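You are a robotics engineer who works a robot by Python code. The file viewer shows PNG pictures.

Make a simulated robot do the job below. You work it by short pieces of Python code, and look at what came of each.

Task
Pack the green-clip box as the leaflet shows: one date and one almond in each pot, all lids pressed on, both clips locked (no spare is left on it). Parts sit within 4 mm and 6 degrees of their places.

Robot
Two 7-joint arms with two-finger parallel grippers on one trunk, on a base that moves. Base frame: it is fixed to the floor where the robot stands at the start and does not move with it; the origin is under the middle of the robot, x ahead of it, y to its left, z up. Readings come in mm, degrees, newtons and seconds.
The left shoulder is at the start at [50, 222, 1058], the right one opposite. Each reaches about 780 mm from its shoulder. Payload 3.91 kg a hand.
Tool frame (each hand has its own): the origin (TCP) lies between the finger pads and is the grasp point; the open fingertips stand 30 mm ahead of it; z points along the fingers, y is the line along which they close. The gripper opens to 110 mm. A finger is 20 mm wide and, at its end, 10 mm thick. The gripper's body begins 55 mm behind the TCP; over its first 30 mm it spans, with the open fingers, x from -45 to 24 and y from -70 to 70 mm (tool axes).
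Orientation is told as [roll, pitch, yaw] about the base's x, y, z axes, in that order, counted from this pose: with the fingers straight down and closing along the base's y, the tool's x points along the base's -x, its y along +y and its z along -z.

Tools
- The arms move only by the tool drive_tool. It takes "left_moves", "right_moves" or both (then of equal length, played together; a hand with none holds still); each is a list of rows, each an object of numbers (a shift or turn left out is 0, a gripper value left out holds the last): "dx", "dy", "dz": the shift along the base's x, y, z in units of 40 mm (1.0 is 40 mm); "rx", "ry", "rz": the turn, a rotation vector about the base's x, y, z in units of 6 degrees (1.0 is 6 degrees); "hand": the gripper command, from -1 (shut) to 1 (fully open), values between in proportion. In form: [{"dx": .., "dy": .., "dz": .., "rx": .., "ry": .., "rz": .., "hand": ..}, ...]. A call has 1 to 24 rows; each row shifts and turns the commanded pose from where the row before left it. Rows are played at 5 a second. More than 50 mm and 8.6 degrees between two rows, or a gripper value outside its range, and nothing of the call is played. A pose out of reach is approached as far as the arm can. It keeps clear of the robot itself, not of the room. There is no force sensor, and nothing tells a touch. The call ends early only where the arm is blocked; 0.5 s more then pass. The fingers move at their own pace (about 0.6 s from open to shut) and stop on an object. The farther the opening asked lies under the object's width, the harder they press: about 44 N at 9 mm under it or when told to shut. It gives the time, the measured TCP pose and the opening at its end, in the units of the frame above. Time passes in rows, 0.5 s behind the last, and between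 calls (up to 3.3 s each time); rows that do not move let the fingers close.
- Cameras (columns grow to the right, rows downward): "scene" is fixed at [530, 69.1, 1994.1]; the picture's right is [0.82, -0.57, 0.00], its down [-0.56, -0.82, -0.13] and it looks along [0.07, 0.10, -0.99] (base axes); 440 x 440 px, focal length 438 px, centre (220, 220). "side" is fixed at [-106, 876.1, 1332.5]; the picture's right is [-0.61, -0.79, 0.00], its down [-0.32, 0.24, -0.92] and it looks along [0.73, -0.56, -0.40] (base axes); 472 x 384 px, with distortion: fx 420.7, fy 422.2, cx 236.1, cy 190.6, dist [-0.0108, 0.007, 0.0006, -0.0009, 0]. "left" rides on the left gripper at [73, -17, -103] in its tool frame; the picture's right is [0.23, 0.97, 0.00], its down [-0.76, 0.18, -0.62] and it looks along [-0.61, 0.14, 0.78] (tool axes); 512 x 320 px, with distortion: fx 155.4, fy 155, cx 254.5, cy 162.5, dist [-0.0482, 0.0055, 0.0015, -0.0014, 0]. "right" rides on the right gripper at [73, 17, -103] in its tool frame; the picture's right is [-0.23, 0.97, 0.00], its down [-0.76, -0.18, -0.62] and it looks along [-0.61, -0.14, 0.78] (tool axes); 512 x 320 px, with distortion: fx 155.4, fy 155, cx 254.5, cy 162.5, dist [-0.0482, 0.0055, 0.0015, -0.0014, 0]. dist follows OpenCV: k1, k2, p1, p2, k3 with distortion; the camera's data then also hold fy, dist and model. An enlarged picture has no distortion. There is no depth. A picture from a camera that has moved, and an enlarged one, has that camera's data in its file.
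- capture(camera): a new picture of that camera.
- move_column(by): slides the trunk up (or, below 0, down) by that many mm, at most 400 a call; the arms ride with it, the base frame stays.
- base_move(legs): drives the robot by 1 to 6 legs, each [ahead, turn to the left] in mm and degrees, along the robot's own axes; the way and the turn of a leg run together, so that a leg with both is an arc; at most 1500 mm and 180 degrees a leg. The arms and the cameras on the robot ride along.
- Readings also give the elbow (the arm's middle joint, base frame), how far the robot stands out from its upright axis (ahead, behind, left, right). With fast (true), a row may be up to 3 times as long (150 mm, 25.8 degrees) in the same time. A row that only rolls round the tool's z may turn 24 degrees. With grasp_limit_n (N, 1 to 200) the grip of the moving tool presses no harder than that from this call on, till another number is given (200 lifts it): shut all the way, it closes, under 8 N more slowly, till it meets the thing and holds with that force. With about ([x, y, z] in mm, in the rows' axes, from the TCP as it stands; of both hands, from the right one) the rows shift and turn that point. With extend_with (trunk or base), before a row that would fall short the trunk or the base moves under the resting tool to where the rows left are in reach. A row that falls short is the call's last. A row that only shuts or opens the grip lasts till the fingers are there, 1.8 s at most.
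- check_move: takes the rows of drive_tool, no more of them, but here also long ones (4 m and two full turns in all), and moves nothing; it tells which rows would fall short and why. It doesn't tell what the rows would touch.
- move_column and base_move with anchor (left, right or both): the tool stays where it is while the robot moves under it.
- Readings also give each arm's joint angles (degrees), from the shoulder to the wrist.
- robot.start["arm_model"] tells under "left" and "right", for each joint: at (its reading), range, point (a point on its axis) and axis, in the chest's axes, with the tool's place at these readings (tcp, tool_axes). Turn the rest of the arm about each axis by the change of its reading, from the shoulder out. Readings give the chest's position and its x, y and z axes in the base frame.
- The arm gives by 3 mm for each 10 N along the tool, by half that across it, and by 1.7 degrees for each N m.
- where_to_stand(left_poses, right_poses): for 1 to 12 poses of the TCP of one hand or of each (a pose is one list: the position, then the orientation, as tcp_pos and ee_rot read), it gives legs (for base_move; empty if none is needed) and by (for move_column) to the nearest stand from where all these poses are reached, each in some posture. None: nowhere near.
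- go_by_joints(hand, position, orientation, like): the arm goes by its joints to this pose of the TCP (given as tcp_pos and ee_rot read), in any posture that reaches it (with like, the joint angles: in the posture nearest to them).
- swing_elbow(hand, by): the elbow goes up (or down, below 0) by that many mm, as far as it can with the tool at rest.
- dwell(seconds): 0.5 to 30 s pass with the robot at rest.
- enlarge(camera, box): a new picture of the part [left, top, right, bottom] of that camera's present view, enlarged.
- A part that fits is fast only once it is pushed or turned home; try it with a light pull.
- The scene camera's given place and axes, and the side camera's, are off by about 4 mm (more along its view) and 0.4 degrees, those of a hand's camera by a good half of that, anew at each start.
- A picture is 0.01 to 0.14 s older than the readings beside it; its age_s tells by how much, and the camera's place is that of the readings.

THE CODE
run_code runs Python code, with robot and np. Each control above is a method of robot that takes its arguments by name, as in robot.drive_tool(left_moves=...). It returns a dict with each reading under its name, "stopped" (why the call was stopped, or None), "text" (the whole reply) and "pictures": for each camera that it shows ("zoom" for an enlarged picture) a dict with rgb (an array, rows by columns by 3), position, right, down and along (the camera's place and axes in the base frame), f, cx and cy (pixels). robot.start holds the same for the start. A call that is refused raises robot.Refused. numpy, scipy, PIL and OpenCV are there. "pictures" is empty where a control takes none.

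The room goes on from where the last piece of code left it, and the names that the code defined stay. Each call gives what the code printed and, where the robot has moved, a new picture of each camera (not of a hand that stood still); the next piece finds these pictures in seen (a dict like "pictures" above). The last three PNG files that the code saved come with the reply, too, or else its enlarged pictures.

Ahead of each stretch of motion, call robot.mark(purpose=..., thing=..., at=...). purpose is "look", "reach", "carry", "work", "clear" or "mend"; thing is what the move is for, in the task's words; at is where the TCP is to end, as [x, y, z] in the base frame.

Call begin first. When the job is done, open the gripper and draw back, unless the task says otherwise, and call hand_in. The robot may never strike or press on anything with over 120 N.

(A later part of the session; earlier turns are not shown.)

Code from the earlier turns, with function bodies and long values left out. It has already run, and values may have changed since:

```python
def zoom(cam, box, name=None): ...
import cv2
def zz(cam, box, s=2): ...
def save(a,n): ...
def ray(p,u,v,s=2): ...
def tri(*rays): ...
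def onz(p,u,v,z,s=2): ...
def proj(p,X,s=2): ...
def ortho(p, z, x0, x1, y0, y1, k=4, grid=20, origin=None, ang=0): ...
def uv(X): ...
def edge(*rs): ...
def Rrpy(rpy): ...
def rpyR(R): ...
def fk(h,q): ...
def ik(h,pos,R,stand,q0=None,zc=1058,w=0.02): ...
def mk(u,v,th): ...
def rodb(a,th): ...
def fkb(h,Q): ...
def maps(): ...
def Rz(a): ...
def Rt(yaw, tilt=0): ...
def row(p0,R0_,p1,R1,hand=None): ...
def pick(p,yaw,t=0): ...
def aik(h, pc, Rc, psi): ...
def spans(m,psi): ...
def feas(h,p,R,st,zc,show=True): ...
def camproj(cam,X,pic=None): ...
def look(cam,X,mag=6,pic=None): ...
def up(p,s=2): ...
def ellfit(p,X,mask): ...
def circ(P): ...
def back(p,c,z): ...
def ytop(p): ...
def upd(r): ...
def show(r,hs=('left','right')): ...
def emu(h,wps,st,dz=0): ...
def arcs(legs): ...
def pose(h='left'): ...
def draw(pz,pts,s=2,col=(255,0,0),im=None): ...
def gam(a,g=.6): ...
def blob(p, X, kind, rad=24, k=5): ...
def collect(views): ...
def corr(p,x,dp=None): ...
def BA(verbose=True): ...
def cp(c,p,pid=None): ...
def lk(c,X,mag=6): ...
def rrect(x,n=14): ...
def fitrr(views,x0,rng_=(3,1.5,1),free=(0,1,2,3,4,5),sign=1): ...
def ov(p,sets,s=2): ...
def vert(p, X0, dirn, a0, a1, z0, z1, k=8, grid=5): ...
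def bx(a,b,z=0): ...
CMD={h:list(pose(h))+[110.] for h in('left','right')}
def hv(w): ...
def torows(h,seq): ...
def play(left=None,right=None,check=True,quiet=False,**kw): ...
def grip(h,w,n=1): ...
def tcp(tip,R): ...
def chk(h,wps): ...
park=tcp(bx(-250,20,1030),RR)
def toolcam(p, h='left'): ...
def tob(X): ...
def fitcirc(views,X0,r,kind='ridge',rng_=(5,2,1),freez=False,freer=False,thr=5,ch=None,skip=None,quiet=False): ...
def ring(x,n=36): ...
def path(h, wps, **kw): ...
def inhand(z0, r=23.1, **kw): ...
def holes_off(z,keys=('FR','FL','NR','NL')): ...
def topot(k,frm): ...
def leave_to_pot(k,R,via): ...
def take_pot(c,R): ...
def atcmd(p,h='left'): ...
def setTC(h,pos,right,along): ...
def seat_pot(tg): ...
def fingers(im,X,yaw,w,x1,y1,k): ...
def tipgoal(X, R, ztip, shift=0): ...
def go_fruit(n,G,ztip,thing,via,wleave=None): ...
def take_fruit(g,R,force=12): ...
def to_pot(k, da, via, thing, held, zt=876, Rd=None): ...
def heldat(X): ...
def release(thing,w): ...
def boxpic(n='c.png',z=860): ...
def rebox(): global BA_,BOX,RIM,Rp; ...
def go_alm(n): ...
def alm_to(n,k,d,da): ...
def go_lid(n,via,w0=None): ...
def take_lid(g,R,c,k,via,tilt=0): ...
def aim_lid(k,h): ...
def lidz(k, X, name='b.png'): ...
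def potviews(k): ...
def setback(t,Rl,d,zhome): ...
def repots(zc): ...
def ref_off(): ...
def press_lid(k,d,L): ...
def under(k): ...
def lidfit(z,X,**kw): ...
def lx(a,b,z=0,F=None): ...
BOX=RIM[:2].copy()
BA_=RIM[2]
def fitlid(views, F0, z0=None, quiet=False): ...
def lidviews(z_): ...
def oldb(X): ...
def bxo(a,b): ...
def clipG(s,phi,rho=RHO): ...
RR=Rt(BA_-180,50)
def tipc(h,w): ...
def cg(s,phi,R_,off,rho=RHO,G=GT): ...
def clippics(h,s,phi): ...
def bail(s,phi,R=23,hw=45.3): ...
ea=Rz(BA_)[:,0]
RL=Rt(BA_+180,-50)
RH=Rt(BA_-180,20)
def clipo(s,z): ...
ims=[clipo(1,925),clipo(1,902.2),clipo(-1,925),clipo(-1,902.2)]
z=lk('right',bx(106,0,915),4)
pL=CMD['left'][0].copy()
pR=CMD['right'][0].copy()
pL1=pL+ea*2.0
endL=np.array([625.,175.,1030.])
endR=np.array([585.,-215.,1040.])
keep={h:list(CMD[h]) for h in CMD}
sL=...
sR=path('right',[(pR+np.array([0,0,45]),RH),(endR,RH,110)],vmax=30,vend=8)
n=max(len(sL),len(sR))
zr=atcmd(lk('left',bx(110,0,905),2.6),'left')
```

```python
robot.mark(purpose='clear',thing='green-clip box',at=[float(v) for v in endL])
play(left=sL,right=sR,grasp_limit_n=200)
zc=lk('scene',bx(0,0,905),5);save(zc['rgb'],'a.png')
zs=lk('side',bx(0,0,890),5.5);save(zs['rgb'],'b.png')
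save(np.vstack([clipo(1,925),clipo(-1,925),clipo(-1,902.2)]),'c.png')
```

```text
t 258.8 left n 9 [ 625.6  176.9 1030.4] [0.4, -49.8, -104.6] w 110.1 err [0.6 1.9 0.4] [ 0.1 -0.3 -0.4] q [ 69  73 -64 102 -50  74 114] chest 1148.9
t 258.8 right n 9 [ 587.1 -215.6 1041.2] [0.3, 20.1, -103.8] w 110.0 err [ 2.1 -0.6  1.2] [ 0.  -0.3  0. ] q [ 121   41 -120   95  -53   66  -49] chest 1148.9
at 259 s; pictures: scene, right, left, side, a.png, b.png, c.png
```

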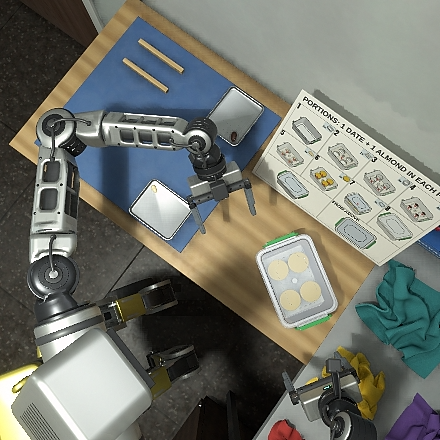

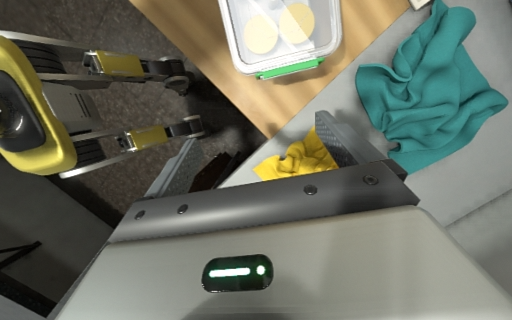

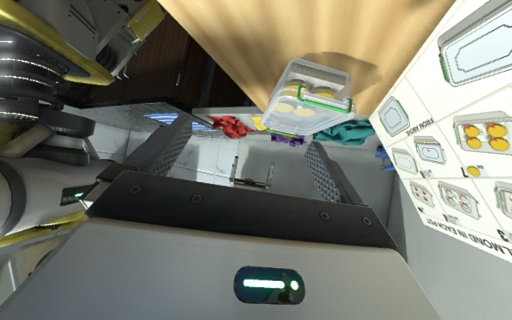

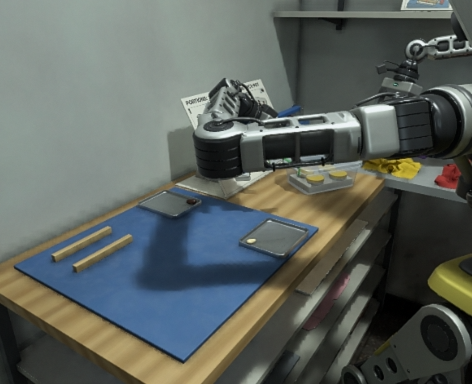

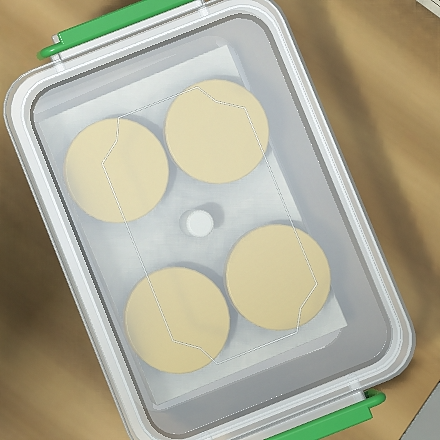

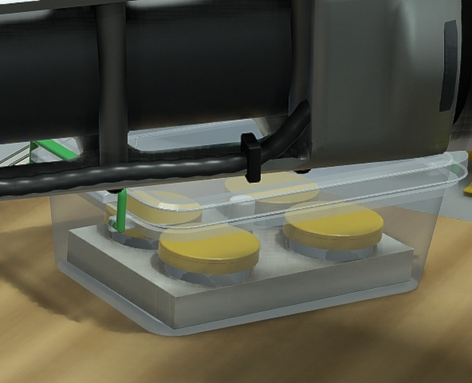

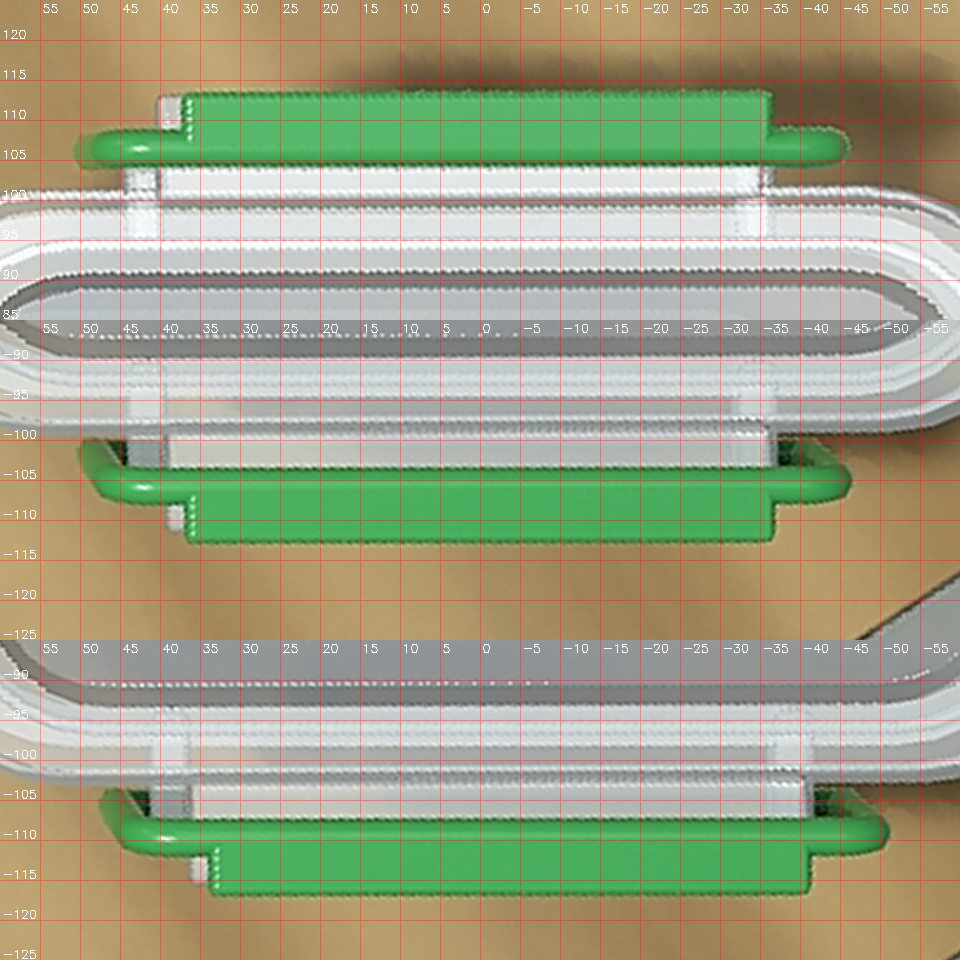

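```python
a=robot.enlarge(camera='scene',box=[250,85,440,275])['pictures']['zoom']['rgb']
b=lk('scene',bx(0,0,905),3.6)['rgb']
save(np.hstack([cv2.resize(a,(700,700),interpolation=cv2.INTER_CUBIC),cv2.resize(b,(700,700),interpolation=cv2.INTER_CUBIC)]),'a.png')
s0=robot.start['pictures']['scene']['rgb'];s1=robot.capture(camera='scene')['pictures']['scene']['rgb']
save(cv2.resize(np.hstack([s0,s1]),None,fx=1.6,fy=1.6,interpolation=cv2.INTER_CUBIC),'b.png')
l=lk('left',bx(30,0,895),4.5)['rgb'];r_=lk('right',bx(-70,0,905),3.5)['rgb']
save(cv2.resize(np.vstack([l,r_]),None,fx=1.7,fy=1.7,interpolation=cv2.INTER_CUBIC),'c.png')
```

```text
at 259 s; pictures: a.png, b.png, c.png
```

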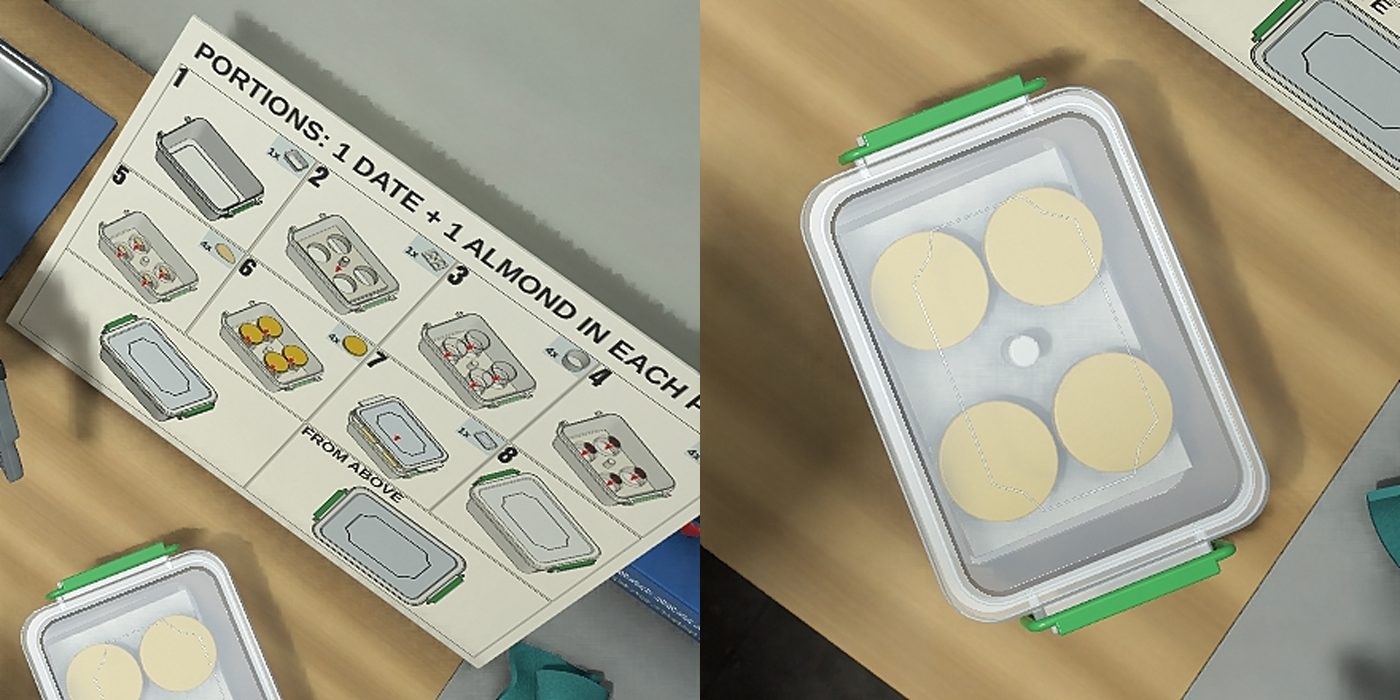

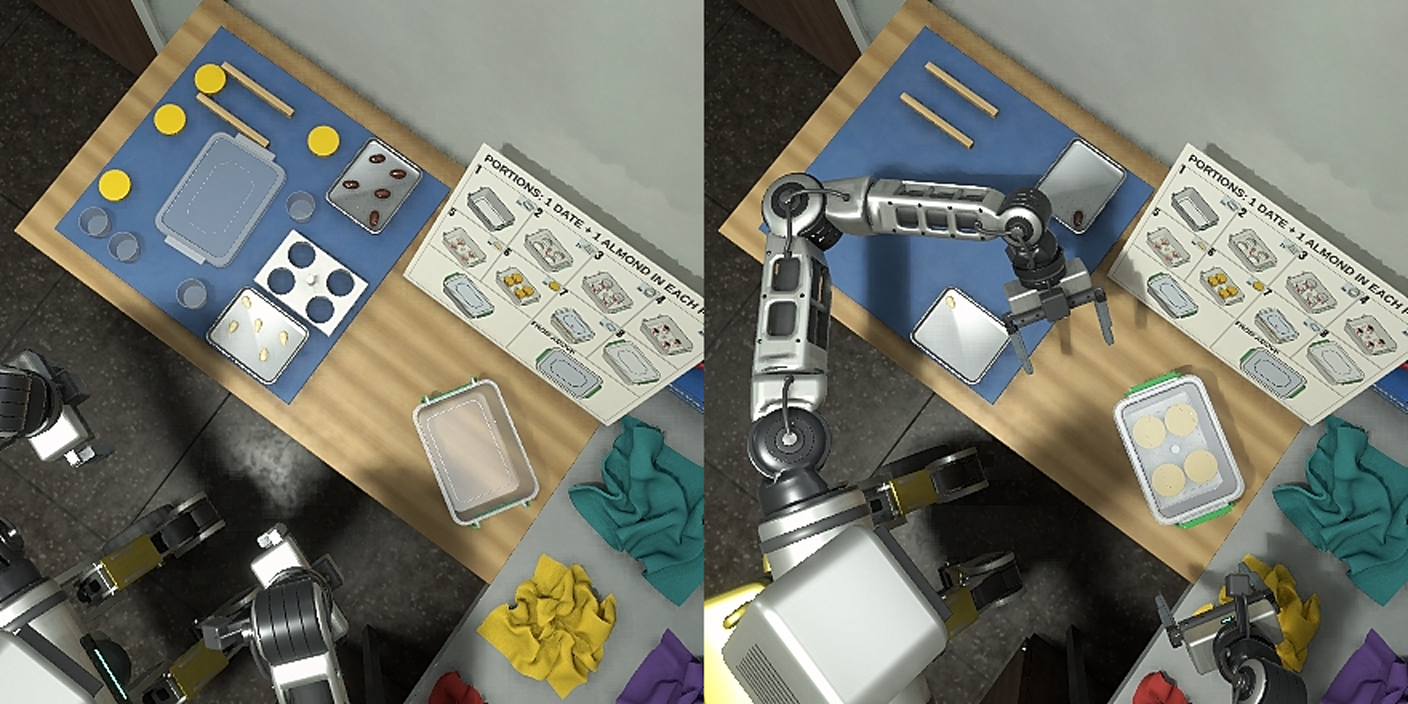

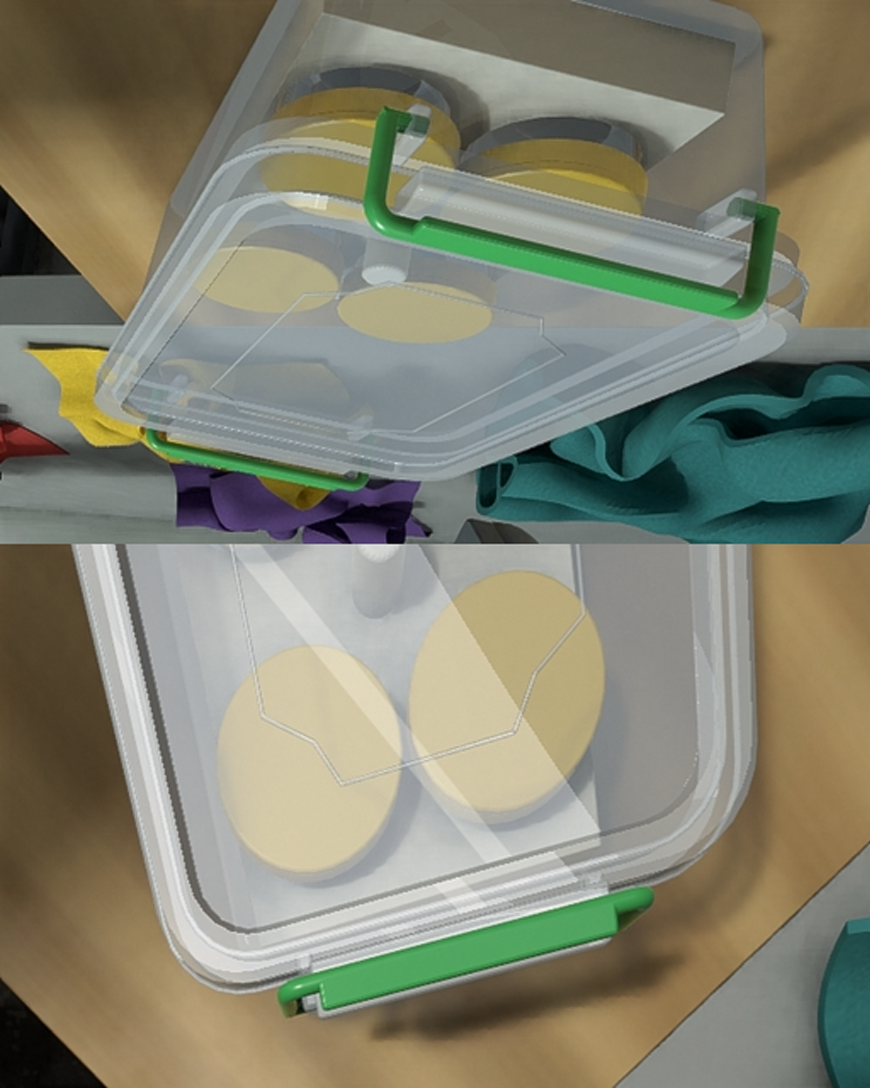

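Request:
hand_in()

```text
Handed in.
```

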